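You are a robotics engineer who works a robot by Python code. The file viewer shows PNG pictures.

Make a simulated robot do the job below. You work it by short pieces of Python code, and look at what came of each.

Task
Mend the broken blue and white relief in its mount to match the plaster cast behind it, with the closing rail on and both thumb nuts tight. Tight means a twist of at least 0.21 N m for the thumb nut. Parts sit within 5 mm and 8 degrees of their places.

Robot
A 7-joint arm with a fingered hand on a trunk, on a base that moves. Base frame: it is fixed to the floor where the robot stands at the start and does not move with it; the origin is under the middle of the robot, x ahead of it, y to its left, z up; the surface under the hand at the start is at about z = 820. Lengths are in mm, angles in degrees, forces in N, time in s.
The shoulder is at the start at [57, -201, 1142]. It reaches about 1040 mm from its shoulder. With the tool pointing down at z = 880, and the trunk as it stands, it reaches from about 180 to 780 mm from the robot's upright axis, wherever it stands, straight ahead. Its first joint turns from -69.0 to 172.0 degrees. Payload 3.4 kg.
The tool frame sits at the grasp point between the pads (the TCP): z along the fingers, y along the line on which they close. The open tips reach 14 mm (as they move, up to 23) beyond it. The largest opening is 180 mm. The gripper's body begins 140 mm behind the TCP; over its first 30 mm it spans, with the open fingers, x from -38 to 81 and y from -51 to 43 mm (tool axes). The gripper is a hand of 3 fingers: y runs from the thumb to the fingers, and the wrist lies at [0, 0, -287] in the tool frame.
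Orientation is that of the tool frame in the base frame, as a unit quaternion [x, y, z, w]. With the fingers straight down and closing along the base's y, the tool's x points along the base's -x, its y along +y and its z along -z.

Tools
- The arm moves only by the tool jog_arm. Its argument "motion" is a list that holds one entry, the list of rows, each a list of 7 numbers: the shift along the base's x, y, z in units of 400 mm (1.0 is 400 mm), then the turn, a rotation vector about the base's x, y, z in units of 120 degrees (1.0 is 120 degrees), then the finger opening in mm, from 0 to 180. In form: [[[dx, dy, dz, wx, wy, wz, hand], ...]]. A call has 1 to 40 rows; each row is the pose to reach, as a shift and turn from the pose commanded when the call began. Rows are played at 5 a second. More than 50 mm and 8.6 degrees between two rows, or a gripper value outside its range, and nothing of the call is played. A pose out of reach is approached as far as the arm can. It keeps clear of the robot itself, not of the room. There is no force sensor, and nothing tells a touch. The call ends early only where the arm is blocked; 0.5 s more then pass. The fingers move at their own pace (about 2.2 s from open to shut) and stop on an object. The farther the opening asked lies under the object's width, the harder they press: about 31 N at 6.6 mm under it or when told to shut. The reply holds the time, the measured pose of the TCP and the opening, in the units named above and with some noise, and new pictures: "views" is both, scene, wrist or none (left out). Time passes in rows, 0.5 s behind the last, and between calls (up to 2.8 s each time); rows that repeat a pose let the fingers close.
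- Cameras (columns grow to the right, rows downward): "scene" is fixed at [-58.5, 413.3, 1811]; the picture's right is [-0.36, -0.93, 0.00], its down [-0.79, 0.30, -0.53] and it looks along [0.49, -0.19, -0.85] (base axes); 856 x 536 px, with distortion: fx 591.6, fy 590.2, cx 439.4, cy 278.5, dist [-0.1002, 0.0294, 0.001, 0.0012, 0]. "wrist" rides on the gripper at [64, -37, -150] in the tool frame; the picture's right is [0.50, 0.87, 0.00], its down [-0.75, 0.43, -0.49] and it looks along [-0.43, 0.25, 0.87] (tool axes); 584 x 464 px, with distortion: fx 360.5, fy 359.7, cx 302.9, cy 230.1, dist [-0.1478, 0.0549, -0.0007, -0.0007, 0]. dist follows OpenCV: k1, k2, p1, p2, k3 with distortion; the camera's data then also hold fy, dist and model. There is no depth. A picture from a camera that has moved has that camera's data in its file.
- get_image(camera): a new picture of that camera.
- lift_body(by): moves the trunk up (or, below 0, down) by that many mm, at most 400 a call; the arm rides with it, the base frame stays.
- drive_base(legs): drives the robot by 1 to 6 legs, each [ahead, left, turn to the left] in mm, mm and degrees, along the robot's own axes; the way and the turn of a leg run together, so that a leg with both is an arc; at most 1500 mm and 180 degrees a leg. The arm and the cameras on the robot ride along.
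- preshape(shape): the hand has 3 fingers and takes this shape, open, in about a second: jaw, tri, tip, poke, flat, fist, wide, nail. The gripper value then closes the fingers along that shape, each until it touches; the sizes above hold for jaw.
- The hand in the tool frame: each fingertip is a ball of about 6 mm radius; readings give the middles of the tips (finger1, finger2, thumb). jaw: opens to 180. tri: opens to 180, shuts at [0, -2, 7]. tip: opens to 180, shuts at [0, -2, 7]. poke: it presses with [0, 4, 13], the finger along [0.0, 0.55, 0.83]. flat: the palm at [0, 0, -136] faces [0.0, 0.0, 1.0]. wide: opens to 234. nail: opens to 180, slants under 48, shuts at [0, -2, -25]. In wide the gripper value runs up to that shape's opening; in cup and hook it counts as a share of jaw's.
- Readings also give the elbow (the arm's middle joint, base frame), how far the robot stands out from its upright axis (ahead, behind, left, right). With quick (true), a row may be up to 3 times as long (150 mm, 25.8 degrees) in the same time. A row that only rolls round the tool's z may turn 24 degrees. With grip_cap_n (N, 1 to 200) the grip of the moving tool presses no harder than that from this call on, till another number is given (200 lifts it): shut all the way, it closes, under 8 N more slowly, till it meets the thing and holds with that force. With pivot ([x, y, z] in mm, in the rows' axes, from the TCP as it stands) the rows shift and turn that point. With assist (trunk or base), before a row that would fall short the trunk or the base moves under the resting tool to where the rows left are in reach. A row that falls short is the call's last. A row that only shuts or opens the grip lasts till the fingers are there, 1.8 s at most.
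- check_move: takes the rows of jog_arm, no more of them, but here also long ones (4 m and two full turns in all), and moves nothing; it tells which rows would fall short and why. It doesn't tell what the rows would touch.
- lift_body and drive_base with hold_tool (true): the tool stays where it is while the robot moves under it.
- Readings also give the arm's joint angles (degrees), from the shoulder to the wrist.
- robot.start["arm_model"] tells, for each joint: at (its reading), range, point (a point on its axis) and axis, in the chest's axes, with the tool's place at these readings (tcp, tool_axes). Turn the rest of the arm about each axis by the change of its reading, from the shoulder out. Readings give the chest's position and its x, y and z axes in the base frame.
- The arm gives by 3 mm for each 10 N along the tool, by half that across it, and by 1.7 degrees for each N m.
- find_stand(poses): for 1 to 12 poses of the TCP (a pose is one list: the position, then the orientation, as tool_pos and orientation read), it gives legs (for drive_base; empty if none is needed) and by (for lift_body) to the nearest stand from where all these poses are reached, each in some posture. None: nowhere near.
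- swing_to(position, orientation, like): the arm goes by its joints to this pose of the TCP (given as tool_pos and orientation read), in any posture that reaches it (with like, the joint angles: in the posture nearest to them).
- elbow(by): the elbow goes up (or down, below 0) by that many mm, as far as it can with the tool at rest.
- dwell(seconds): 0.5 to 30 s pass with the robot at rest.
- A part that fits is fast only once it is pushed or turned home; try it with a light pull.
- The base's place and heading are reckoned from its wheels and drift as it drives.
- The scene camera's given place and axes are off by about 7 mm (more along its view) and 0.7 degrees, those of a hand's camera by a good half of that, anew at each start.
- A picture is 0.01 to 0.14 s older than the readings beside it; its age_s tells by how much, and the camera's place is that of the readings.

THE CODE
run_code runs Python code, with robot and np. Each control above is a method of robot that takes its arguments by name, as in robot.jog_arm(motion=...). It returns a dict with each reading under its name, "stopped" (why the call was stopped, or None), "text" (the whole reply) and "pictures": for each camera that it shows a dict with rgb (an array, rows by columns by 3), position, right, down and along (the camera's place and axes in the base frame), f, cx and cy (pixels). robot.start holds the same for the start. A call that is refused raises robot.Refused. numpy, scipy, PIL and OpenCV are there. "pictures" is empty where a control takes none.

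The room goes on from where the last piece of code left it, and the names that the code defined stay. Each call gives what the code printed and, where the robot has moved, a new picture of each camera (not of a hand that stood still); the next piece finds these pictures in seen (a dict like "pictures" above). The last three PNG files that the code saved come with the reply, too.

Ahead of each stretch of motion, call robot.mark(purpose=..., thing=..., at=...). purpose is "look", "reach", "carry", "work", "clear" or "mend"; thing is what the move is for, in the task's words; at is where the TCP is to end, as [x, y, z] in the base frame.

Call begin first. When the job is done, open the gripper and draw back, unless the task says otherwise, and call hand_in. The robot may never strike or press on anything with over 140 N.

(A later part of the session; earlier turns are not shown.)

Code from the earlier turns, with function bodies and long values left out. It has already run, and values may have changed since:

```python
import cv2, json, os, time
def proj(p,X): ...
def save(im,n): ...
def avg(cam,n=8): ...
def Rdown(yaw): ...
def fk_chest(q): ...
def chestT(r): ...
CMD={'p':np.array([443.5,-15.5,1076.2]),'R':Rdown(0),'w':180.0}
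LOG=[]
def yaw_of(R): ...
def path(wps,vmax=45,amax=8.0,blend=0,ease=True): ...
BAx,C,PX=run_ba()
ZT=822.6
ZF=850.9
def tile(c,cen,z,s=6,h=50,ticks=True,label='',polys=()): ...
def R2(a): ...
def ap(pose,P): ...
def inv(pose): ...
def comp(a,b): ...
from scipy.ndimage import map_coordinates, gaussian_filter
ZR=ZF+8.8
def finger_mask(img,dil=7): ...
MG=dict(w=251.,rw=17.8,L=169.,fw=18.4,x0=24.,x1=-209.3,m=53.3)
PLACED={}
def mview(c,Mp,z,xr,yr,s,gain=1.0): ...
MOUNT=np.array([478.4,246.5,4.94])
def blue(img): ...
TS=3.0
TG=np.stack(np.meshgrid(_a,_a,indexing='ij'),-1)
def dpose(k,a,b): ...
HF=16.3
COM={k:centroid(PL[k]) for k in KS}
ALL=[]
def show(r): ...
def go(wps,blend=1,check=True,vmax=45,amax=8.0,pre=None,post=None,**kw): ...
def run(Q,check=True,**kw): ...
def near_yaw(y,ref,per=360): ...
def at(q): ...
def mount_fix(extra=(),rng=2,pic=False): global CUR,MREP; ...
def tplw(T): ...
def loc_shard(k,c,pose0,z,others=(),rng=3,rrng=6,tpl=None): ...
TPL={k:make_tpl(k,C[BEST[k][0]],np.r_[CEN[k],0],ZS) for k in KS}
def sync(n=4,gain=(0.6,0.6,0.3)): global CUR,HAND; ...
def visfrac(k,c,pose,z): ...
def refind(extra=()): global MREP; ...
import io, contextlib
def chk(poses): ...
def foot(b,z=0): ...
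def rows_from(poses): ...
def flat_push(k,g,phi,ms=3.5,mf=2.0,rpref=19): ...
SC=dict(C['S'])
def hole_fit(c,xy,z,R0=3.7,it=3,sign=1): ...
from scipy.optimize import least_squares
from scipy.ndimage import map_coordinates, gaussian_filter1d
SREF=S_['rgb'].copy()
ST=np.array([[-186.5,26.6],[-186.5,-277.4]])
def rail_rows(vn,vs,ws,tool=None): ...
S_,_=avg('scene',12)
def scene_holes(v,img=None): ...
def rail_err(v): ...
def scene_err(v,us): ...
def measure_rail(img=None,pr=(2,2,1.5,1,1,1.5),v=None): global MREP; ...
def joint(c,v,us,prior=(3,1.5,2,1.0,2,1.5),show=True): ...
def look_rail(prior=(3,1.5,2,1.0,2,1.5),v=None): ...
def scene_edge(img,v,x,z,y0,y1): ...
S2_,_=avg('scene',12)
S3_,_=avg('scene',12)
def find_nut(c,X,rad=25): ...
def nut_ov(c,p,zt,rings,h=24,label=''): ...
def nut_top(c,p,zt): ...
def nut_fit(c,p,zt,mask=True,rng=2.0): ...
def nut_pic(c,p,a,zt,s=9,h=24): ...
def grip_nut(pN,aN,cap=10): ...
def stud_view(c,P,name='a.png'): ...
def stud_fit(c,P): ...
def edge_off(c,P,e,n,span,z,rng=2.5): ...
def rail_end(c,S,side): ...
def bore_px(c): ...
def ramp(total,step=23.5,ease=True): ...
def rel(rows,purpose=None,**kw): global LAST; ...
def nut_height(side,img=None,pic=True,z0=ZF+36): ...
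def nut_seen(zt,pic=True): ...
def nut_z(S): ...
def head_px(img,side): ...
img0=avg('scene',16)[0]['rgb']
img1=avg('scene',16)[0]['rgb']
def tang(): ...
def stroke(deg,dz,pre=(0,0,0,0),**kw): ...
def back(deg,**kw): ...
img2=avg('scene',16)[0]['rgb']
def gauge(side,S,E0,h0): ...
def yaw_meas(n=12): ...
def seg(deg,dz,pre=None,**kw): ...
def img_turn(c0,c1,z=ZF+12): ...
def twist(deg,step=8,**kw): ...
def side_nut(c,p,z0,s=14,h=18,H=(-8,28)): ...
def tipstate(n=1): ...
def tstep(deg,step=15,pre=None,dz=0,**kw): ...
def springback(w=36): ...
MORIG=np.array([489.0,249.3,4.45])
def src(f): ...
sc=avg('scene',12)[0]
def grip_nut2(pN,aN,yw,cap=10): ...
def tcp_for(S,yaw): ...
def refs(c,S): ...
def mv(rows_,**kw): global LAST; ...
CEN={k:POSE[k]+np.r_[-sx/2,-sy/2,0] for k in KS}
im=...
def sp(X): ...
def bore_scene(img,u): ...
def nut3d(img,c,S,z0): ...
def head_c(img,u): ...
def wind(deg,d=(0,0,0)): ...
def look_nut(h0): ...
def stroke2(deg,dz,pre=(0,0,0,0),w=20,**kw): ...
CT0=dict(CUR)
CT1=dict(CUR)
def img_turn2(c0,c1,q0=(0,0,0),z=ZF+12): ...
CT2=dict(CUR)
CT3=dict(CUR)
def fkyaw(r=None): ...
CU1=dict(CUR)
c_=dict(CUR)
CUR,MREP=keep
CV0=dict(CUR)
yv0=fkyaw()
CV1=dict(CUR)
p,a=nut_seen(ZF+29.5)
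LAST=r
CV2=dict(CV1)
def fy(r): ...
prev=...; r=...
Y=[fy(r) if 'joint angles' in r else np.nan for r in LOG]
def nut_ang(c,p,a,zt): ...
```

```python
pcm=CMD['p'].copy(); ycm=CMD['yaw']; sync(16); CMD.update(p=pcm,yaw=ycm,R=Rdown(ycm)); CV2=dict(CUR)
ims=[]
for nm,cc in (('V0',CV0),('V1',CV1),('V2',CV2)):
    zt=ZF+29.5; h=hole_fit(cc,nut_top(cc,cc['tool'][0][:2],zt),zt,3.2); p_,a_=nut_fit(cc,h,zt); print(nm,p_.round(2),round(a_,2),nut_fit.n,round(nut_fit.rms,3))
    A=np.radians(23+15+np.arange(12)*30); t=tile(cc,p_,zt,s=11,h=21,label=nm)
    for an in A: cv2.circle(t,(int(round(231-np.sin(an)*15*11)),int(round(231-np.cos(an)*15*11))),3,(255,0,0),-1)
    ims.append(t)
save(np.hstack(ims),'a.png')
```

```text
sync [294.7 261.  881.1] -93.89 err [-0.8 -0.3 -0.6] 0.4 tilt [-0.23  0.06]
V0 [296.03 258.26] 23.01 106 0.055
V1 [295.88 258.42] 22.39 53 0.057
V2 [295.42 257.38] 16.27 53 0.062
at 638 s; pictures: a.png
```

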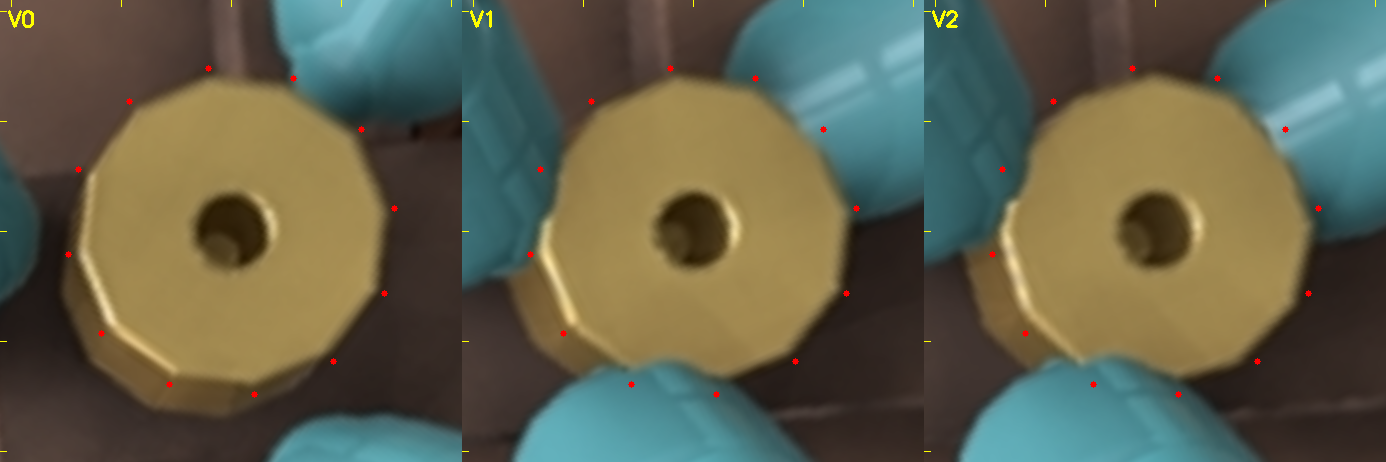

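```python
TL=[]
def probe(tag,q0=None):
    """nut's angle against the mount, wrist lag and finger state; leaves the commanded pose alone"""
    global CPREV
    keep=dict(CMD); keep['p']=CMD['p'].copy()
    with contextlib.redirect_stdout(io.StringIO()): sync(12)
    CMD.update(keep); zt=ZF+29.5; h=hole_fit(CUR,nut_top(CUR,CUR['tool'][0][:2],zt),zt,3.2); p_,a_=nut_fit(CUR,h,zt); yf=fkyaw(); yv=near_yaw(yaw_of(CUR['tool'][1]),yf); a_=(a_+yf-yv)%30
    rad,lat,tz=tipstate(); dn=CUR['tool'][1].T@np.r_[p_-CUR['tool'][0][:2],0]
    print(tag,'t',LAST['time_s'],'flat',round(a_,1),'hand-flat',round((yf-a_+15)%30-15,1),'lag',round(yf-YC[0]+0.13,2),'J7',LAST['joint angles'][6],'lat',lat,'rad',rad,'z',tz,'w',LAST['width'],'nut in tool',dn[:2].round(1),'pos',LAST['tool_pos'])
    TL.append((tag,LAST['time_s'],a_,yf-YC[0]+0.13,dict(CUR))); return a_
def hold(s):
    global LAST
    r=robot.dwell(seconds=s); LOG.append(r); LAST=r
YC=[-94.0]
probe('now'); hold(0.8); probe('hold')
```

```text
now t 637.6 flat 16.4 hand-flat 9.8 lag 0.33 J7 92.5 lat [-1.7 -2.  -0.1] rad [15.  18.3 15. ] z [5.7 7.5 5.9] w 24.1 nut in tool [-3.5  0.9] pos [294.8, 260.7, 880.2]
hold t 638.4 flat 13.5 hand-flat 12.9 lag 0.49 J7 92.4 lat [-0.3 -0.6 -0.1] rad [13.6 18.7 15. ] z [5.9 6.8 5.9] w 24.1 nut in tool [-3.8  0.9] pos [294.9, 260.9, 880.2]
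at 638 s; pictures: scene, wrist
```

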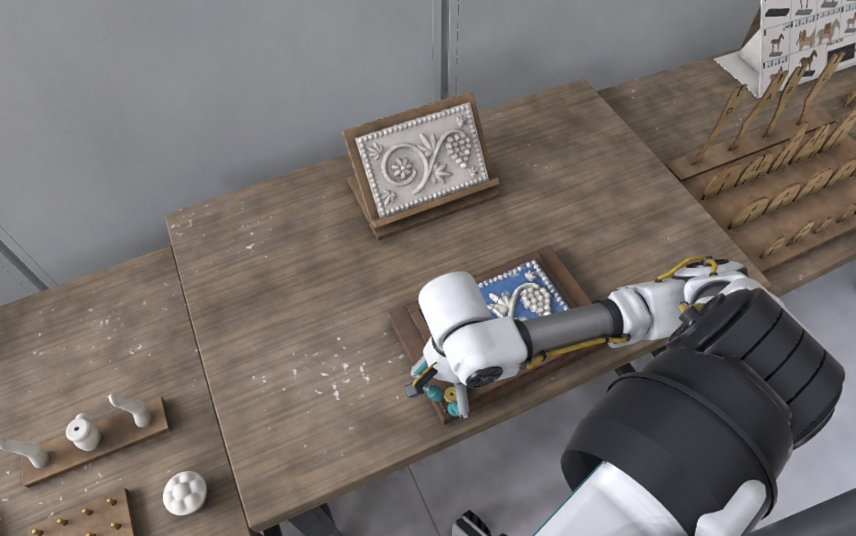

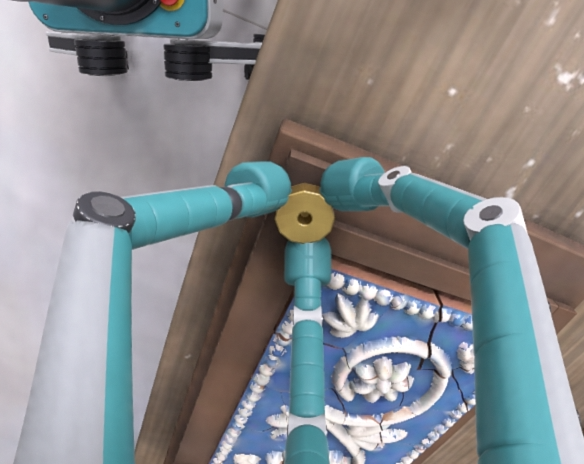

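```python
def creep(deg,d=(0,0),rows_hold=6,step=2.5):
    n=int(np.ceil(deg/step)); rws=[(d[0]*(i+1)/n,d[1]*(i+1)/n,0,-deg*(i+1)/n,20) for i in range(n)]; rws+=[rws[-1]]*rows_hold
    global LAST
    robot.mark(purpose='work',thing='thumb nut',at=at(CMD['p']+[d[0],d[1],0]))
    with contextlib.redirect_stdout(io.StringIO()): r=mv(rws)
    YC[0]-=deg
    if r['stopped']: print(r['text'])
creep(5,(0,-0.7)); probe('+5')
```

```text
+5 t 640.0 flat 6.8 hand-flat 14.8 lag 0.79 J7 96.7 lat [ 0.4  1.2 -0.1] rad [15.6 19.3 15. ] z [6.  6.9 5.9] w 23.6 nut in tool [-3.6  1. ] pos [295.0, 260.7, 880.4]
at 640 s; pictures: scene, wrist
```

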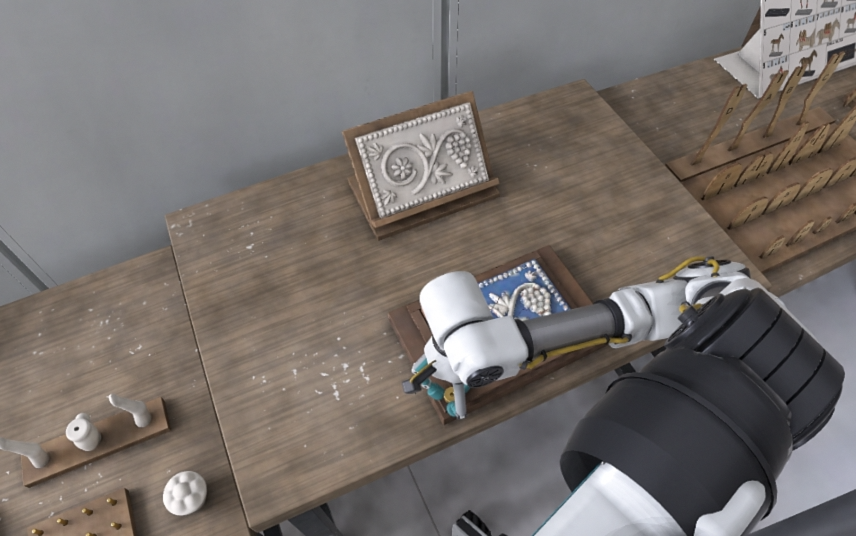

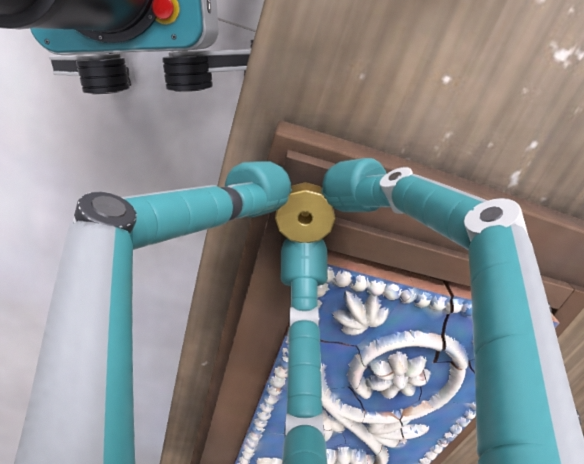

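```python
CW0=dict(CUR); y0=fkyaw(); j0=LAST['joint angles'][6]
rel([(0,0,0,0,42)]*2,'clear'); probe('released'); q=img_turn2(CW0,CUR,(0,0,-0.7)); print('spring-back FK',round(fkyaw()-y0,2),'J7',round(LAST['joint angles'][6]-j0,2),'picture',round(q[2],2))
```

```text
t 641.4 pos [295.2, 259.0, 882.1] w 42.4 q [11, 47, -53, 137, 37, -101, 97] 
released t 641.4 flat 7.2 hand-flat 13.9 lag 0.23 J7 97.2 lat [-0.7  1.   0.4] rad [28.1 26.7 27.1] z [7.3 8.2 6.6] w 42.4 nut in tool [-1.4  1.2] pos [295.2, 259.0, 882.1]
  hand moved x,y,turn,z,tilts [-0.556 -1.948 -0.519  0.608 -0.152  0.075] n 18120 rms 0.0202 of 0.1379
spring-back FK -0.56 J7 0.5 picture -0.52
at 641 s; pictures: scene, wrist
```

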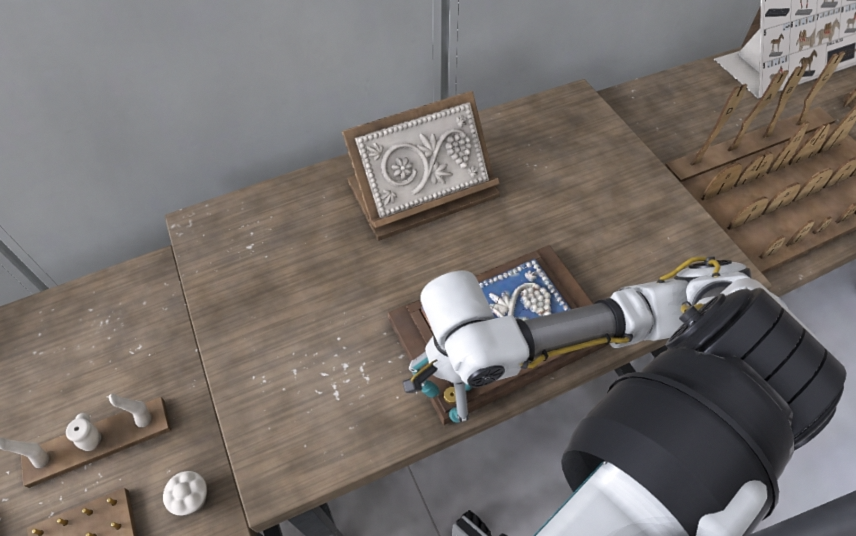

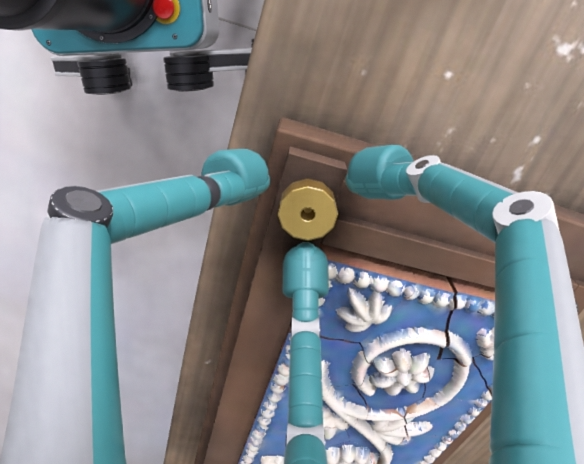

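```python
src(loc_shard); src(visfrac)
def survey2(c,fmin=0.5,amax=55,rng=3,ref=None):
    out={}; ref=ref or NOW
    for j in PLACED:
        f,an=visfrac(j,c,comp(MREP,ref[j]),ZF+HF)
        if f<fmin or an>amax: continue
        p=comp(inv(MREP),loc_shard(j,c,comp(MREP,ref[j]),ZF+HF+0.3,[],rng,3)); out[j]=p
        print('   ',j,'vis',round(f,2),round(an),'rms',round(loc_shard.rms,3),'vs centred',dpose(j,p,CEN[j]).round(1))
    return out
NOW={j:PLACED[j]+np.array([-0.8,-3.5*(1+ap(PLACED[j],COM[j])[1]/250),0]) for j in PLACED}
mount_fix(); o1=survey2(CUR)
```

```text
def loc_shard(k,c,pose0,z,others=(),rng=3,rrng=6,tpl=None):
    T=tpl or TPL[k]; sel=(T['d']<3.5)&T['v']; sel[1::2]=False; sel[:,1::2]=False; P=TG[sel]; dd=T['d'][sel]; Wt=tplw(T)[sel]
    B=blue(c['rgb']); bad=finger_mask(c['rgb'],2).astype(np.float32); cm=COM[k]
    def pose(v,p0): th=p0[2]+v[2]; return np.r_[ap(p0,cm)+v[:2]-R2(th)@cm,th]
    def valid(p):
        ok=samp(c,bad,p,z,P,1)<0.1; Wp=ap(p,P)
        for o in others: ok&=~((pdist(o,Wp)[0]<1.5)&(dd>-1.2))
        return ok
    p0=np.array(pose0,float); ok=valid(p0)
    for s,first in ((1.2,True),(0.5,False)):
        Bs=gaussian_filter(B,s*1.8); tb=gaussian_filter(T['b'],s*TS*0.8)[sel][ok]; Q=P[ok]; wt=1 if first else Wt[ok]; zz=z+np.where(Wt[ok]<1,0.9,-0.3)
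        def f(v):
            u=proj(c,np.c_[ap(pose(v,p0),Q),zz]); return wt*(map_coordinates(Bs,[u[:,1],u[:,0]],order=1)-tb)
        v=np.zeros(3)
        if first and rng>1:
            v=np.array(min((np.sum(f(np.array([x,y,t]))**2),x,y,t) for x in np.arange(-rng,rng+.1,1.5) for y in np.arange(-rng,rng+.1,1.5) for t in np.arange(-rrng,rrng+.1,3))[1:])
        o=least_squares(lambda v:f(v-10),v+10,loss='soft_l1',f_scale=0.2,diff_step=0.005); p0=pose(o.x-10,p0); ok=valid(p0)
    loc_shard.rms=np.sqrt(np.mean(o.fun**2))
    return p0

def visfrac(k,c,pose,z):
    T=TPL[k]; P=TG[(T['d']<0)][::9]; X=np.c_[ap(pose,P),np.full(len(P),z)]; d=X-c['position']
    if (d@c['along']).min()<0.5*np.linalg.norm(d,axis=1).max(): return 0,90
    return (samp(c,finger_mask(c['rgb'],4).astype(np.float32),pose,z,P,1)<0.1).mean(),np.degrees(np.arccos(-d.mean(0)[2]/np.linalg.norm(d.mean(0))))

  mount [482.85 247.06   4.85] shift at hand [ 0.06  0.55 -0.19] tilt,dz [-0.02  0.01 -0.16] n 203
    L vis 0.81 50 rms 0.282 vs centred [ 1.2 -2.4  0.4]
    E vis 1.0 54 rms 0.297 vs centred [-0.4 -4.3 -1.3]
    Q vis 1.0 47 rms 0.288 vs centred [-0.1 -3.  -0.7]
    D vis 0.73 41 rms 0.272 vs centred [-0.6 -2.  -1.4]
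at 641 s; pictures: none, as the robot has not moved
```

```python
CMD['p']=np.array([295.2,259.0,881.5]); CMD['yaw']=-98.9; CMD['R']=Rdown(-98.9); CMD['w']=42
SR=ap(MREP,ST[1]); print(SR); yw=11.5; p0=CMD['p'].copy()
wps=[(p0+[0,0,48],-97,42),(np.r_[SR+[0,14],930],yw-6,42),(np.r_[SR,ZF+58],yw,42)]
print(chk([np.r_[p,y] for p,y,w in wps]))
robot.mark(purpose='reach',thing='thumb nut',at=at(np.r_[SR,ZF+30]))
go(wps,blend=0.8)
c=sync(12); print(LAST['elbow'],LAST['chest position']); im=refind(); save(im,'b.png')
p,a=nut_seen(ZF+29.3); print(p,ap(MREP,ST[1]),(a-MREP[2])%30)
o2=survey2(CUR,0.6,42)
```

```text
[320.46915597 -45.10976034]
would fall short: row 2 (row 2: joint 4, 6 at its end (1 is at the shoulder); short by 227.0 mm and 80.0 degrees; another posture of the arm reaches the last pose; with assist the robot looks for a place from which the rows are in reach)
fingertips at the last pose, as now bent (base frame): [[294.0, -35.0, 902.0], [341.0, -27.0, 901.0], [326.0, -71.0, 902.0]]
Traceback (most recent call last):
  File "code250", line 7, in <module>
    go(wps,blend=0.8)
    ~~^^^^^^^^^^^^^^^
  File "code31", line 16, in go
    return run(Q,check,**kw)
  File "code31", line 20, in run
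    if not t.startswith('every'): raise RuntimeError(t)
                                  ^^^^^^^^^^^^^^^^^^^^^
RuntimeError: would fall short: row 6, 7, 8 (row 6: joint 4, 6 at its end (1 is at the shoulder); short by 22.0 mm and 8.0 degrees; another posture of the arm reaches the last pose; with assist the robot looks for a place from which the rows are in reach)
fingertips at the last pose, as now bent (base frame): [[294.0, -35.0, 902.0], [341.0, -27.0, 901.0], [326.0, -71.0, 902.0]]
at 641 s; pictures: scene, wrist
```

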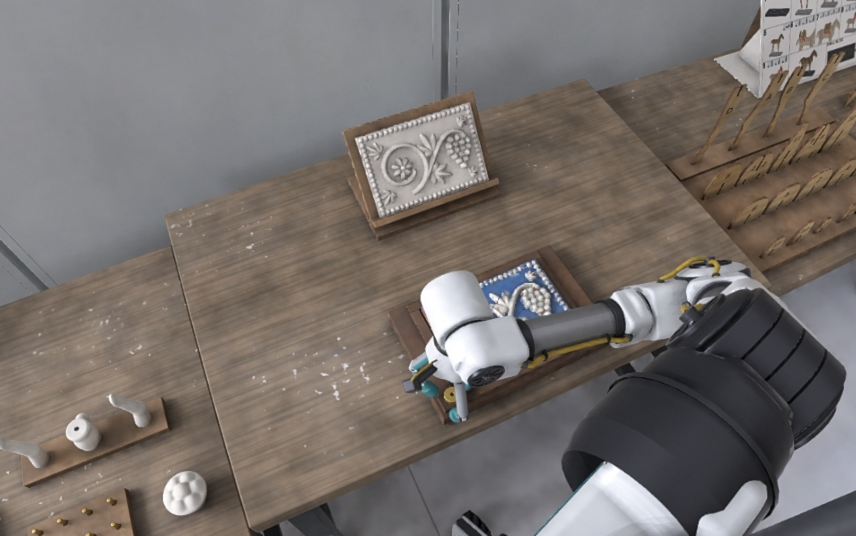

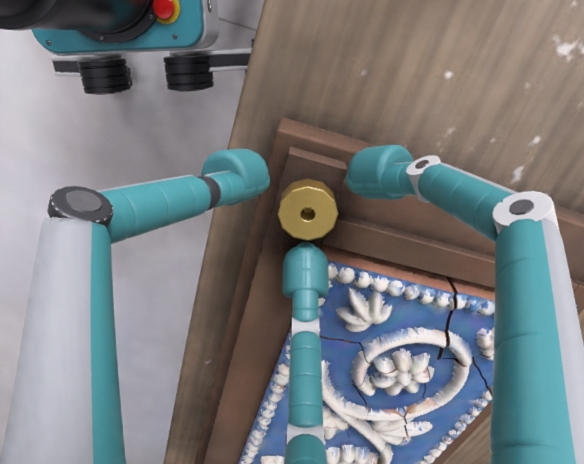

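```python
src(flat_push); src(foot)
ctrR=ap(MREP,[-85,-125.6]); print(ctrR)
ps=np.r_[ctrR+[6,0],990]; yw=-25
wps=[(p0+[0,0,45],-97,42),(np.r_[375,215,960],-60,120),(ps,yw,176)]
Q=path(wps,blend=0.8); rows_=rows_from([(q[:3],Rdown(q[3]),q[4]) for q in Q]); t=robot.check_move(motion=[rows_])['text']; print(len(Q),t)
if t.startswith('every'):
    robot.mark(purpose='look',thing='relief',at=at(ps)); run(Q,check=False)
    c=sync(16); im=refind(); save(im,'b.png'); o2=survey2(CUR,0.55,45)
```

```text
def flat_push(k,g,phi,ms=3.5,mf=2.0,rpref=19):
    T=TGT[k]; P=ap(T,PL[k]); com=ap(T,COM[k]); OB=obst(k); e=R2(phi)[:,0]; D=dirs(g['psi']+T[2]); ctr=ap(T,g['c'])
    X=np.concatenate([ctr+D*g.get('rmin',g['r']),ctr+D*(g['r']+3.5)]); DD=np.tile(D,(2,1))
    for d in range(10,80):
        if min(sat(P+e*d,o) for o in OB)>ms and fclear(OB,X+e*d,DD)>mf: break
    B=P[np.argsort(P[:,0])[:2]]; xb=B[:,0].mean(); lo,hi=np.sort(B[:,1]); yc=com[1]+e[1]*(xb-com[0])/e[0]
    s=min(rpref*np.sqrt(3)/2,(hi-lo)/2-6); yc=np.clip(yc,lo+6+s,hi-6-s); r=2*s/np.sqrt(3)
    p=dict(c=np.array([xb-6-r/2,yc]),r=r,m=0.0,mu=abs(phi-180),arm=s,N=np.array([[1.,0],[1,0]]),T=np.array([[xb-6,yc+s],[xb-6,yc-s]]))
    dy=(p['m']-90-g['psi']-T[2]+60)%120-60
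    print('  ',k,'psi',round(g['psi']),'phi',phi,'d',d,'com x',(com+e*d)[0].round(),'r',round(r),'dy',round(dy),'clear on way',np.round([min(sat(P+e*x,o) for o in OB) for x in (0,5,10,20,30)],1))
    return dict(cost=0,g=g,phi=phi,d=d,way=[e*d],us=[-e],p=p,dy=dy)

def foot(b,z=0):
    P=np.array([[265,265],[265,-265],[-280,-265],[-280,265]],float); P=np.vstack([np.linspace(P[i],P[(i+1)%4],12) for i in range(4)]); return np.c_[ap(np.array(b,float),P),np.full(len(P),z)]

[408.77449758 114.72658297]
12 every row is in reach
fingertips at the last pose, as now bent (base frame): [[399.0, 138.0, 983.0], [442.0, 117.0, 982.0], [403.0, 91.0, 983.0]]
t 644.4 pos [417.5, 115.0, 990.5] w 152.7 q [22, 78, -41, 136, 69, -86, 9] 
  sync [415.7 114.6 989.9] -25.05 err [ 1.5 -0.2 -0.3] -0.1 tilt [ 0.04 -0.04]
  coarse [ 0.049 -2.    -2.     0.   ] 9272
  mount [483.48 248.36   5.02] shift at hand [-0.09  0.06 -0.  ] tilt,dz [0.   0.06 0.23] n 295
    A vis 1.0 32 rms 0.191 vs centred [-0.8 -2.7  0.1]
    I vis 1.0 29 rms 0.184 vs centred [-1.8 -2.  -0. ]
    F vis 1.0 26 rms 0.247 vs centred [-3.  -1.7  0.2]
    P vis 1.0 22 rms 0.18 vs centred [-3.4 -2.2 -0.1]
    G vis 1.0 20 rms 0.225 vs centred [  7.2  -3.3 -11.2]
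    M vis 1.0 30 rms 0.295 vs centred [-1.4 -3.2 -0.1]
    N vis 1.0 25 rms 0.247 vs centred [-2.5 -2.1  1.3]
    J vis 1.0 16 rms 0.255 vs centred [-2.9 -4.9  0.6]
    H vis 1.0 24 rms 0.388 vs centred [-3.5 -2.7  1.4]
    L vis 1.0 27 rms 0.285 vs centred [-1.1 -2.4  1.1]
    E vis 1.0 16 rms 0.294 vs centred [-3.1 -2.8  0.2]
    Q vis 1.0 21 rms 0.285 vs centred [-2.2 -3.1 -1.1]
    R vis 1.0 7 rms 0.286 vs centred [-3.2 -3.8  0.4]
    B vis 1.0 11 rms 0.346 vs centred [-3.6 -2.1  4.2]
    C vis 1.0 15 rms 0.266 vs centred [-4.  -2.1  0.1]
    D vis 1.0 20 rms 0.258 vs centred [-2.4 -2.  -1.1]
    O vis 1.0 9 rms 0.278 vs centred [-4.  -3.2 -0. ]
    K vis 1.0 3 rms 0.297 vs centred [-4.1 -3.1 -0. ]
at 645 s; pictures: scene, wrist, b.png
```

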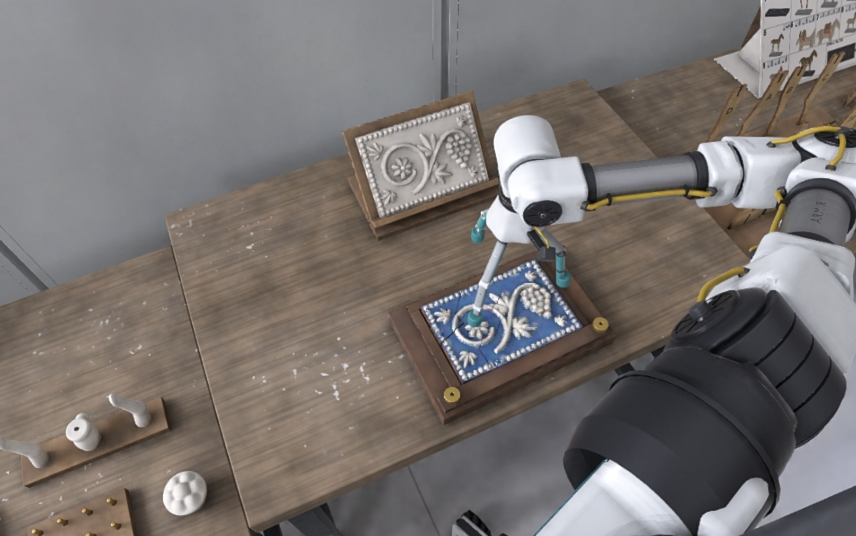

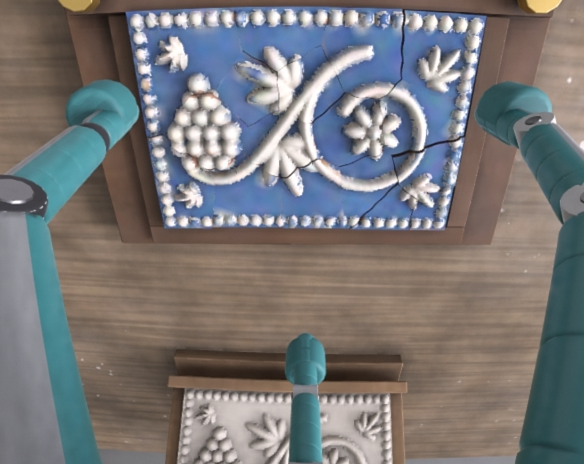

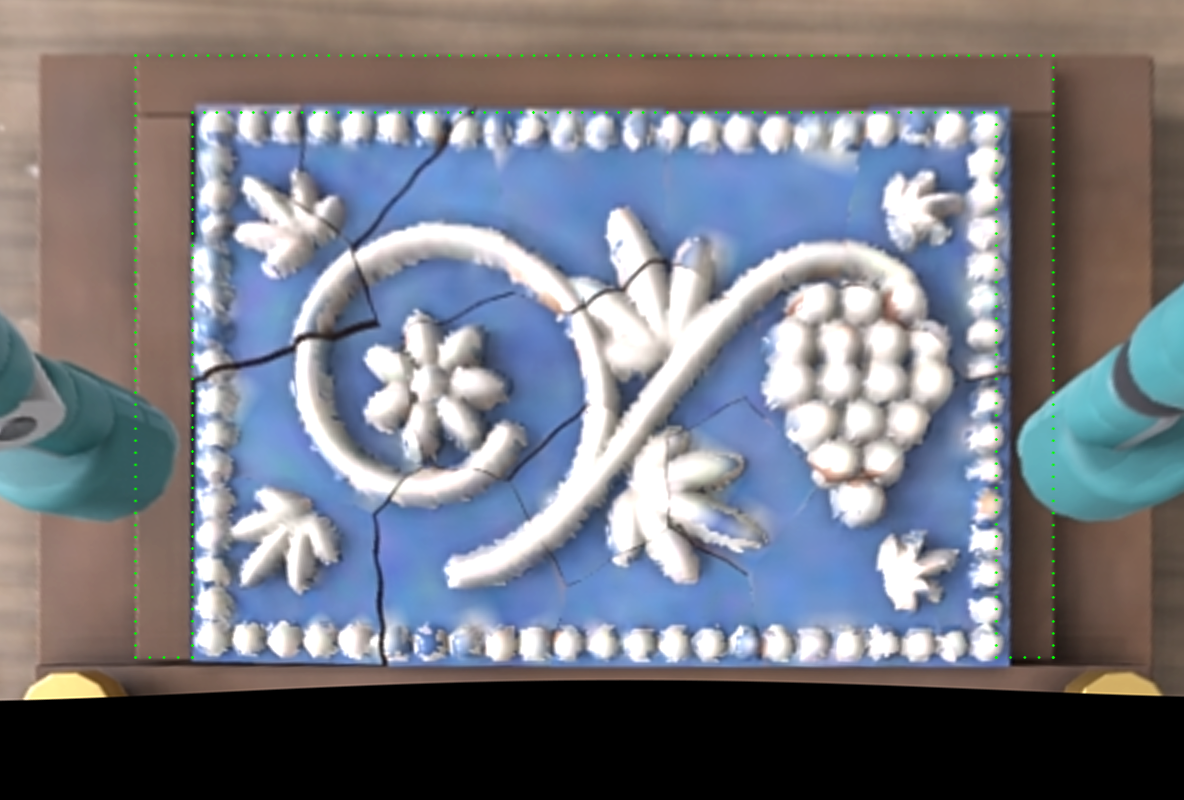

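```python
CSV=dict(CUR); MSV=MREP.copy(); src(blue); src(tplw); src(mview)
print([ (r['time_s'],list(r['pictures'])) for r in LOG if r.get('pictures')][-12:])
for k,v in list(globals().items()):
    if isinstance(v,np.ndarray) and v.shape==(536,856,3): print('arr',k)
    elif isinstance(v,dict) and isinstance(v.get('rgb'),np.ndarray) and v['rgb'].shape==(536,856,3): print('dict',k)
print([(i,cc['tool'][0].round().tolist(),round(yaw_of(cc['tool'][1]))) for i,cc in enumerate(ALL) if 96<=i<=118])
print(TPL['K'].keys(),TS)
```

```text
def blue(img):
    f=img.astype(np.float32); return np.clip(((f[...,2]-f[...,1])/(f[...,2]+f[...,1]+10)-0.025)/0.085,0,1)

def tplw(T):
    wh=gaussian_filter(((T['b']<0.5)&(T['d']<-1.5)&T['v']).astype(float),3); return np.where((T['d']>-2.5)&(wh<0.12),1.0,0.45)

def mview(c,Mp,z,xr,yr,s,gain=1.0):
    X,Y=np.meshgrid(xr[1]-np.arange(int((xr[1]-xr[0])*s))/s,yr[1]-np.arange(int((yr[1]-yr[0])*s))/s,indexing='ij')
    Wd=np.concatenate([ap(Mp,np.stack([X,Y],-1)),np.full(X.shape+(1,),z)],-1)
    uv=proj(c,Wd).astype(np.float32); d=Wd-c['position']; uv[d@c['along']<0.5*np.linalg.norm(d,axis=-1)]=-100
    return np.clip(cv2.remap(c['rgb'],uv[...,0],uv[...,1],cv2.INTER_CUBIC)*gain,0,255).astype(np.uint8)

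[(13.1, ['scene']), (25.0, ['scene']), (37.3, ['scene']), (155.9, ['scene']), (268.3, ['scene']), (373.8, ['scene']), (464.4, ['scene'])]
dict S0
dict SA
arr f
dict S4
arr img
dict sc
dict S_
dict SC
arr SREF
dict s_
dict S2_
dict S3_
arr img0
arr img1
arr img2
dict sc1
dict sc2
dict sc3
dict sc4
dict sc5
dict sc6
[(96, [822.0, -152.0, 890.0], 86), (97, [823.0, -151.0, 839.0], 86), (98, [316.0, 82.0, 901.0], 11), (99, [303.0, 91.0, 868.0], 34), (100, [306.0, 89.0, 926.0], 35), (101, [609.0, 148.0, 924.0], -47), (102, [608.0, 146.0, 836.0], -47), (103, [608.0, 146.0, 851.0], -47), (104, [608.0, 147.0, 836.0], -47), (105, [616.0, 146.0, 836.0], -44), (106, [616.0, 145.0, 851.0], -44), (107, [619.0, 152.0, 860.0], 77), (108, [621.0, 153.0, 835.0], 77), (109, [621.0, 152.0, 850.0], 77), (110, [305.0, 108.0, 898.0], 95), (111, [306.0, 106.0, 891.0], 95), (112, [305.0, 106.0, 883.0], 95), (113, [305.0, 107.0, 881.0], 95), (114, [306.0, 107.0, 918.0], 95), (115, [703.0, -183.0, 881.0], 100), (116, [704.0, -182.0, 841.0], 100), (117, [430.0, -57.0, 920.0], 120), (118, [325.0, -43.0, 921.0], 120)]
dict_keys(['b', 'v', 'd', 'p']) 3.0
at 645 s; pictures: none, as the robot has not moved
```

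```python
scN=avg('scene',32)[0]['rgb']
cands={'SREF':SREF,'img0':img0,'img1':img1,'img2':img2,'S_':S_['rgb'],'SC':SC['rgb'],'S2_':S2_['rgb'],'S3_':S3_['rgb'],'464':[r for r in LOG if r['time_s']==464.4][0]['pictures']['scene']['rgb'],'sc':sc['rgb'],'now':scN}
ts=[]
for k,v in cands.items():
    t=cv2.resize(np.clip(v,0,255).astype(np.uint8)[230:440,380:650],None,fx=1.4,fy=1.4); cv2.putText(t,k,(5,25),0,0.8,(255,255,0),2); ts.append(t)
ts.append(np.zeros_like(ts[0])); save(np.vstack([np.hstack(ts[i:i+4]) for i in (0,4,8)]),'a.png')
```

```text
at 645 s; pictures: a.png
```

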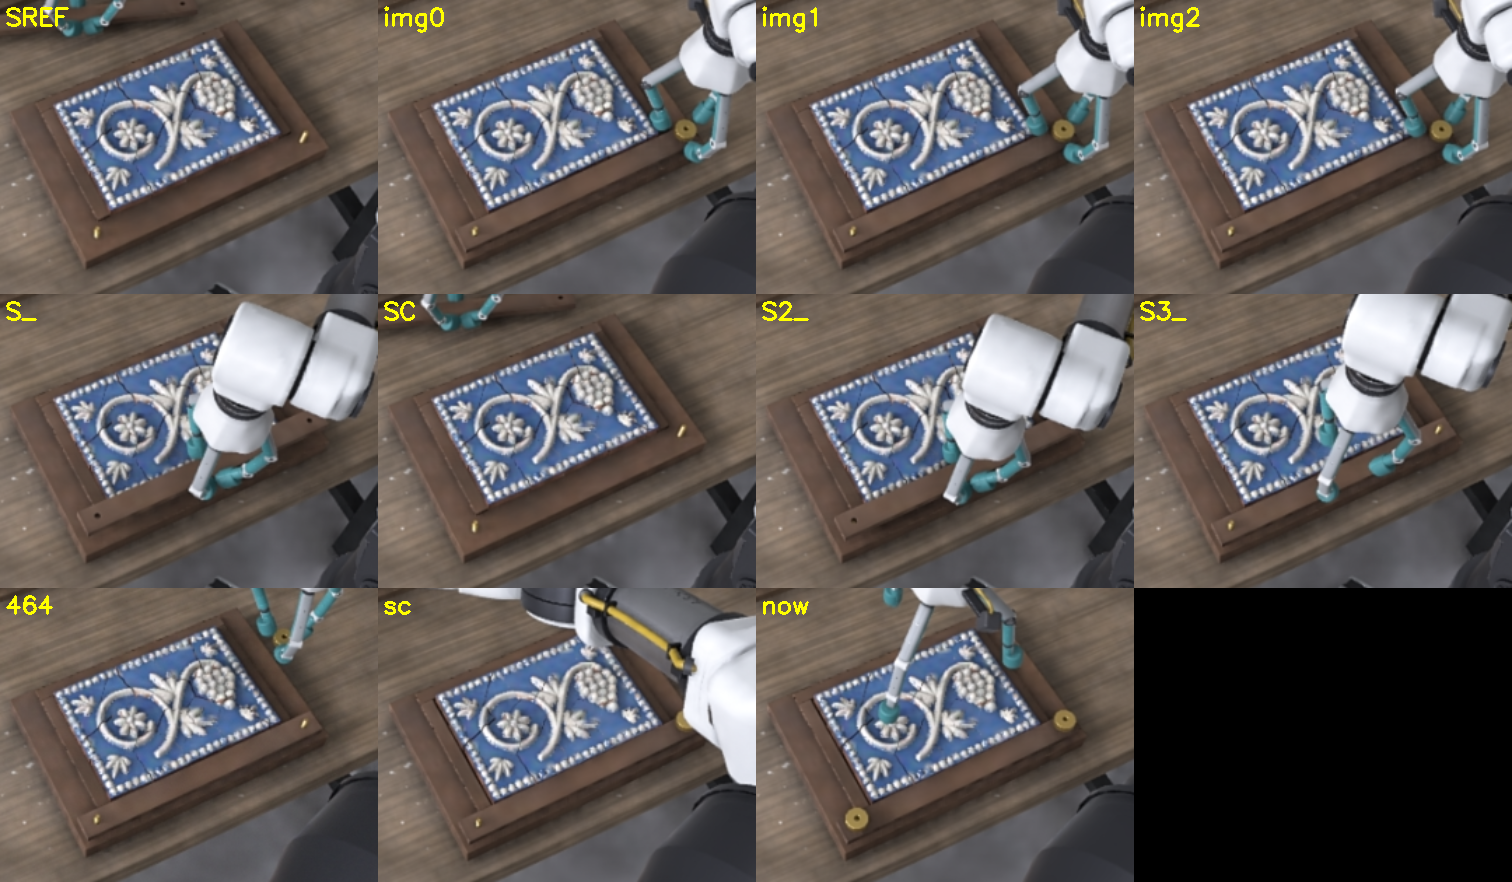

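```python
def hp(img,s=0.7,b=4): g=gaussian_filter(np.log(np.asarray(img,float)[...,:2].sum(2)+30),s); return g-gaussian_filter(g,b)
def sreg(g0,g1,M,z,q0,keepf=None,rng=0):
    """rigid motion, in the old mount frame, of points M at height z between two scene pictures"""
    P0=np.c_[ap(MOUNT,M),z]; u=proj(C['S'],P0); f0=map_coordinates(g0,[u[:,1],u[:,0]],order=1); cm_=M.mean(0)
    pose=lambda q:np.r_[cm_+q[:2]-R2(q[2])@cm_,q[2]]
    def res(q):
        w=proj(C['S'],np.c_[ap(MOUNT,ap(pose(q),M)),z]); r=map_coordinates(g1,[w[:,1],w[:,0]],order=1)-f0
        return r if keepf is None else r*keepf(w)
    q=np.r_[ap(q0,cm_)-cm_,q0[2]]
    if rng: q=min((q+[x,y,0] for x in np.arange(-rng,rng+.1,1) for y in np.arange(-rng,rng+.1,1)),key=lambda v:np.abs(res(v)).sum())
    o=least_squares(res,q,loss='soft_l1',f_scale=0.03,jac=lambda q:np.stack([(res(q+e)-res(q-e))/(2*e.sum()) for e in np.diag([.2,.2,.2])],1))
    sreg.fit=np.sqrt(np.mean(o.fun**2))/f0.std(); return pose(o.x)
def band(a,b,wd=4):
    a,b=np.array(a,float),np.array(b,float); L=np.linalg.norm(b-a); e=(b-a)/L; n=np.array([-e[1],e[0]]); return np.array([a+e*t+n*s for t in np.arange(0,L,1.5) for s in np.arange(-wd,wd+.1,1)])
MB=[(band((-205,54),(30,54),5),ZF),(band((35,50),(35,-300),5),ZF),(band((-160,-305),(30,-305),5),ZF),(band((-160,17.8),(15,17.8),3),ZR),(band((-160,-269),(15,-269),3),ZR),(band((-210,50),(-210,-300),2.5),ZT+1),(band((-205,54),(30,54),3),ZT+1)]
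print(MG)
MB[1]=(band((MG['x0'],50),(MG['x0'],-300),5),ZF)
MM=np.vstack([m for m,z in MB]); MZ=np.concatenate([np.full(len(m),z) for m,z in MB])
def scene_survey(ref,now,bad=None,pr=True):
    g0,g1=hp(ref),hp(now); f=now.astype(float); occ=(f[...,1]>f[...,0]+18)&(f[...,1]>f[...,2]-14)
    occ=cv2.dilate(occ.astype(np.uint8),np.ones((7,7),np.uint8))
    for poly in bad or []: cv2.fillPoly(occ,[np.array(poly)],1)
    kf=lambda w:1-map_coordinates(gaussian_filter(occ.astype(float),1),[w[:,1],w[:,0]],order=1)
    occs=gaussian_filter(occ.astype(float),1); kf=lambda w:1-map_coordinates(occs,[w[:,1],w[:,0]],order=1)
    Tm=sreg(g0,g1,MM,MZ,comp(inv(MORIG),MREP),kf,3); print('mount moved',Tm.round(2),'fit',round(sreg.fit,2)); out={}
    for j in PLACED:
        T=TPL[j]; M=ap(PLACED[j],TG[(T['d']<-2)][::9]); Ts=sreg(g0,g1,M,np.full(len(M),ZF+HF+2),comp(Tm,np.array([-1,-2.,0])),kf,3)
        out[j]=comp(comp(inv(Tm),Ts),PLACED[j]); w=proj(C['S'],np.c_[ap(MOUNT,ap(Ts,M)),np.full(len(M),ZF+HF)]); d=dpose(j,out[j],TRUE[j])
        if pr: print(j,'moved',dpose(j,out[j],PLACED[j]).round(1),'off its place',d.round(1),'=',round(np.hypot(*d[:2]),1),'fit',round(sreg.fit,2),'seen',round(kf(w).mean(),2))
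    return out
TRUE={k:CEN[k]+[-0.35,0,0] for k in CEN}
o3=scene_survey(SC['rgb'],scN,bad=[[(466,320),(485,235),(503,235),(484,322)],[(520,200),(575,200),(575,292),(550,292),(525,255)]])
print(); o4=scene_survey(SC['rgb'],sc['rgb'],bad=[[(480,230),(520,268),(585,310),(600,345),(660,380),(660,200)]])
```

```text
{'w': 251.2, 'rw': 17.8, 'L': 170.3, 'fw': 17.8, 'x0': 23.8, 'x1': -209.6, 'm': 53.8}
mount moved [-4.13  0.55  0.54] fit 0.47
A moved [-2.4 -4.1 -0. ] off its place [-1.5 -3.4  0. ] = 3.7 fit 0.18 seen 1.0
I moved [-2.9 -0.9  0.1] off its place [-2.1 -2.4 -0.2] = 3.2 fit 0.18 seen 0.67
F moved [-4.1 -2.2  0.4] off its place [-2.9 -1.4  1.2] = 3.2 fit 0.21 seen 0.97
P moved [-3.7 -1.4 -0.6] off its place [-2.9 -2.6 -0. ] = 3.9 fit 0.23 seen 0.99
G moved [-4.2 -1.4 -0.2] off its place [-3.7 -1.4 -0.8] = 4.0 fit 0.38 seen 1.0
M moved [-3.  -4.4 -1.3] off its place [-1.8 -3.2 -1. ] = 3.7 fit 0.18 seen 1.0
N moved [-3.2 -2.2 -0.6] off its place [-2.2 -1.3  1.3] = 2.5 fit 0.12 seen 0.25
J moved [-3.9 -3.9  1.2] off its place [-3.4 -3.9 -0.4] = 5.2 fit 0.19 seen 1.0
H moved [-3.6 -4.4  1. ] off its place [-3.7 -3.3  0.6] = 5.0 fit 0.16 seen 0.58
L moved [-2.6 -3.4 -0.7] off its place [-2.2 -2.5  0.2] = 3.3 fit 0.14 seen 1.0
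E moved [-4.6 -4.4 -1.2] off its place [-4.2 -3.5 -1.8] = 5.4 fit 0.21 seen 0.65
Q moved [-2.7 -3.9  0.7] off its place [-3.3 -3.6  0. ] = 4.9 fit 0.14 seen 0.96
R moved [-3.8 -3.6  0.4] off its place [-4.3 -3.   0.2] = 5.3 fit 0.13 seen 1.0
B moved [-3.6 -3.1  0.3] off its place [-5.2 -2.6  0.4] = 5.8 fit 0.26 seen 1.0
C moved [-3.1 -2.9 -0.2] off its place [-4.4 -2.7  0.2] = 5.2 fit 0.16 seen 1.0
D moved [-2.3 -2.9  0.3] off its place [-2.2 -2.6 -1.5] = 3.4 fit 0.19 seen 1.0
O moved [-3.3 -3.2  0.2] off its place [-4.6 -3.4  0.2] = 5.7 fit 0.25 seen 1.0
K moved [-3.9 -3.2 -0.6] off its place [-4.  -3.2 -0.4] = 5.1 fit 0.18 seen 1.0

mount moved [-4.09  0.57  0.6 ] fit 0.43
A moved [-2.5 -4.2 -0.2] off its place [-1.6 -3.5 -0.1] = 3.8 fit 0.2 seen 1.0
I moved [-3.1 -1.   0.3] off its place [-2.3 -2.5  0. ] = 3.4 fit 0.13 seen 0.44
F moved [-4.3 -2.2  0.4] off its place [-3.2 -1.4  1.2] = 3.4 fit 0.23 seen 1.0
P moved [-4.  -1.3 -0.5] off its place [-3.2 -2.5  0.1] = 4.1 fit 0.21 seen 0.99
G moved [-4.5 -1.3  0.1] off its place [-4.1 -1.3 -0.5] = 4.3 fit 0.37 seen 1.0
M moved [-3.  -4.4 -1.1] off its place [-1.9 -3.2 -0.8] = 3.7 fit 0.17 seen 1.0
N moved [-3.6 -2.1 -0.3] off its place [-2.5 -1.2  1.5] = 2.8 fit 0.2 seen 1.0
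J moved [-4.2 -3.8  1.4] off its place [-3.7 -3.8 -0.1] = 5.3 fit 0.18 seen 1.0
H moved [-3.7 -4.4  0.9] off its place [-3.8 -3.3  0.6] = 5.0 fit 0.25 seen 1.0
L moved [-2.6 -3.4 -0.7] off its place [-2.2 -2.5  0.2] = 3.3 fit 0.16 seen 1.0
E moved [-4.7 -4.2 -0.3] off its place [-4.3 -3.3 -1. ] = 5.4 fit 0.27 seen 1.0
Q moved [-2.7 -3.9  0.3] off its place [-3.2 -3.6 -0.3] = 4.8 fit 0.15 seen 1.0
R moved [-4.  -3.6  0.1] off its place [-4.4 -3.  -0.1] = 5.4 fit 0.11 seen 1.0
B moved [-3.9 -3.   0.5] off its place [-5.6 -2.5  0.6] = 6.1 fit 0.26 seen 1.0
C moved [-3.3 -2.8 -0.4] off its place [-4.6 -2.6  0. ] = 5.3 fit 0.18 seen 1.0
D moved [-2.4 -2.8  0.3] off its place [-2.4 -2.4 -1.5] = 3.4 fit 0.16 seen 1.0
O moved [-3.3 -3.1 -0.2] off its place [-4.6 -3.3 -0.2] = 5.7 fit 0.24 seen 1.0
K moved [-4.1 -3.  -0.6] off its place [-4.1 -3.  -0.4] = 5.1 fit 0.22 seen 1.0
at 645 s; pictures: none, as the robot has not moved
```

```python
NOW=dict(o4); SR=ap(MREP,ST[1]); yw=11.5; CMD['w']=176
wps=[(np.r_[SR+[12,14],935],yw-5,50),(np.r_[SR,ZF+54],yw,44)]
robot.mark(purpose='reach',thing='thumb nut',at=at(np.r_[SR,ZF+30]))
go(wps,blend=0.8,vmax=35,post=[np.r_[SR,ZF+54,yw,44]]*2)
c=sync(12); print(LAST['elbow'],LAST['chest position'],LAST['width']); mount_fix()
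p,a=nut_seen(ZF+29.3); print(p,ap(MREP,ST[1]),(a-MREP[2])%30)
```

```text
t 647.2 pos [320.2, -44.4, 904.8] w 37.5 q [4, 106, -64, 136, 51, -40, -26] 
  sync [320.8 -44.3 904.7] 11.38 err [-2.  -0.1 -0.7] -0.2 tilt [-0.12  0.1 ]
[175.9, -218.6, 1480.8] [-53.9, 303.8, 1400.3] 37.5
  mount [484.   247.8    5.02] shift at hand [ 0.52 -0.56  0.  ] tilt,dz [-0.04  0.02  0.02] n 255
  nut - tcp [ 3.23 -0.23] along view 2.27 sideways -2.3 flat 8.7 vs fingers -2.7 r 13.57 n 80 bore [-0.08 -0.06]
[323.98167358 -44.5730503 ] [322.46278349 -44.83919445] 3.6446052133595828
at 647 s; pictures: scene, wrist, a.png
```

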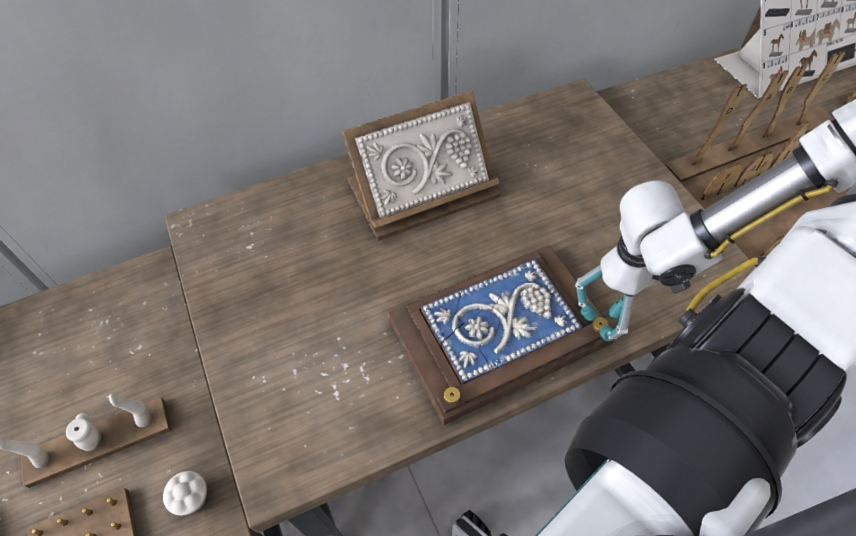

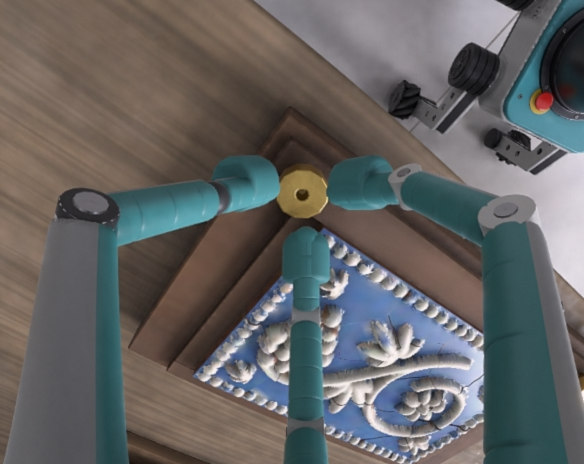

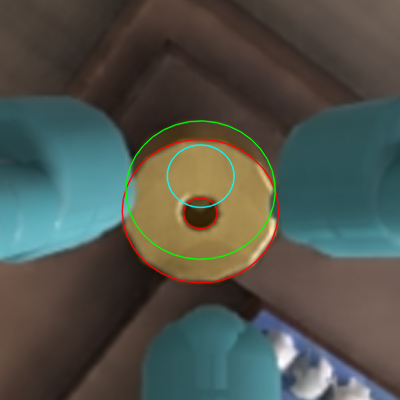

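```python
d=np.array([323.3,-45.0])-CMD['p'][:2]; dz=881.0-CMD['p'][2]
robot.mark(purpose='reach',thing='thumb nut',at=at(CMD['p']+np.r_[d,dz]))
mv([(*d,dz*0.25,0,44),(*d,dz*0.6,0,42),(*d,dz*0.9,0,39),(*d,dz,0,36)])
sync(14); p,a=nut_seen(ZF+29.5); print(tipstate(),fkyaw(),CUR['tool'][0][2]-ZF); print(proj(CUR,np.r_[p,ZF+29.5][None]))
```

```text
t 648.6 pos [323.8, -43.6, 880.9] w 37.2 q [4, 102, -64, 133, 49, -40, -26] 
  sync [323.2 -44.4 881. ] 11.34 err [-0.2  1.  -0.1] -0.1 tilt [-0.18  0.08]
  nut - tcp [ 0.1  -0.11] along view 0.0 sideways -0.15 flat 9.3 vs fingers -2.0 r 13.65 n 110 bore [-0.11 -0.06]
(array([26.4, 25.7, 25. ]), array([-0.1,  0.7,  0.3]), array([6.9, 6.8, 7.1])) 11.275272686292018 30.073227955673815
[[306.39258136 210.66786521]]
at 649 s; pictures: scene, wrist, a.png
```

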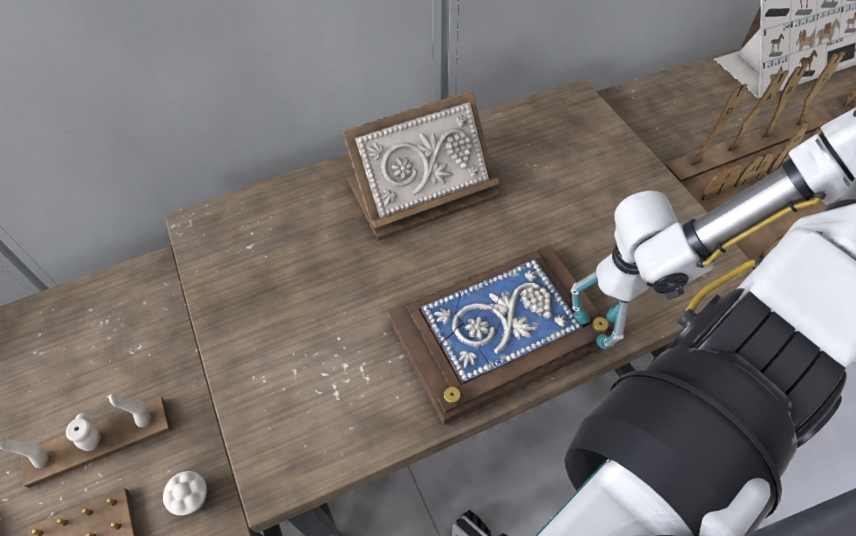

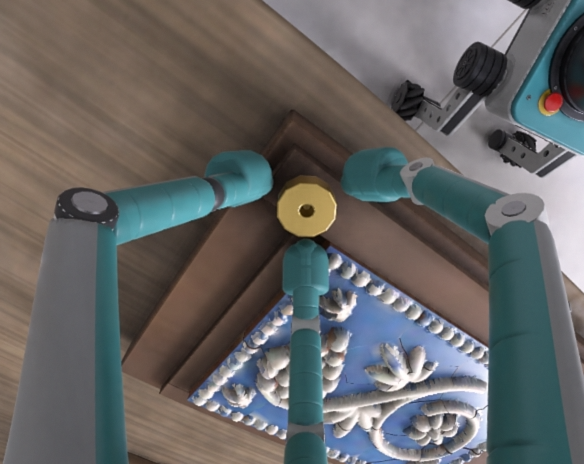

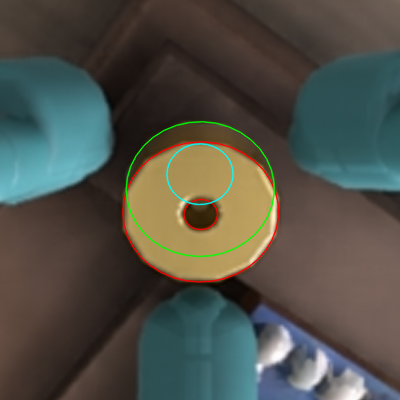

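```python
YC[0]=fkyaw()+0.13; probe('free'); y_free=fkyaw()
u=np.array([np.cos(np.radians(176)),np.sin(np.radians(176))])
rws=[(0,0,0,0,20)]*3+[(*(u*4.2*x/29),0,-x,20) for x in (12,24,29)]
r=rel(rws,'work',grip_cap_n=35,quick=True); YC[0]-=29; probe('wound')
rad,lat,tz=tipstate()
if lat.max()<3 and tz.min()>3:
    hold(0.7); probe('hold')
```

```text
free t 648.6 flat 9.3 hand-flat 2.0 lag -0.0 J7 -25.5 lat [-0.1  0.7  0.3] rad [26.4 25.7 25. ] z [6.9 6.8 7.1] w 37.2 nut in tool [-0.1 -0.1] pos [323.8, -43.6, 880.9]
t 650.8 pos [319.0, -43.9, 879.4] w 24.8 q [7, 102, -67, 134, 48, -41, 4] 
wound t 650.8 flat 8.4 hand-flat 3.9 lag 0.09 J7 4.1 lat [-3.1 -3.3 -0.3] rad [13.1 18.2 15.6] z [5.7 7.7 5.1] w 24.8 nut in tool [-3.8  1.1] pos [319.0, -43.9, 879.4]
hold t 651.5 flat 8.6 hand-flat 3.9 lag 0.22 J7 3.9 lat [-3.1 -3.3 -0.3] rad [13.1 18.2 15.6] z [5.7 7.7 5.1] w 25.0 nut in tool [-3.9  1. ] pos [319.0, -43.8, 879.4]
at 651 s; pictures: scene, wrist
```

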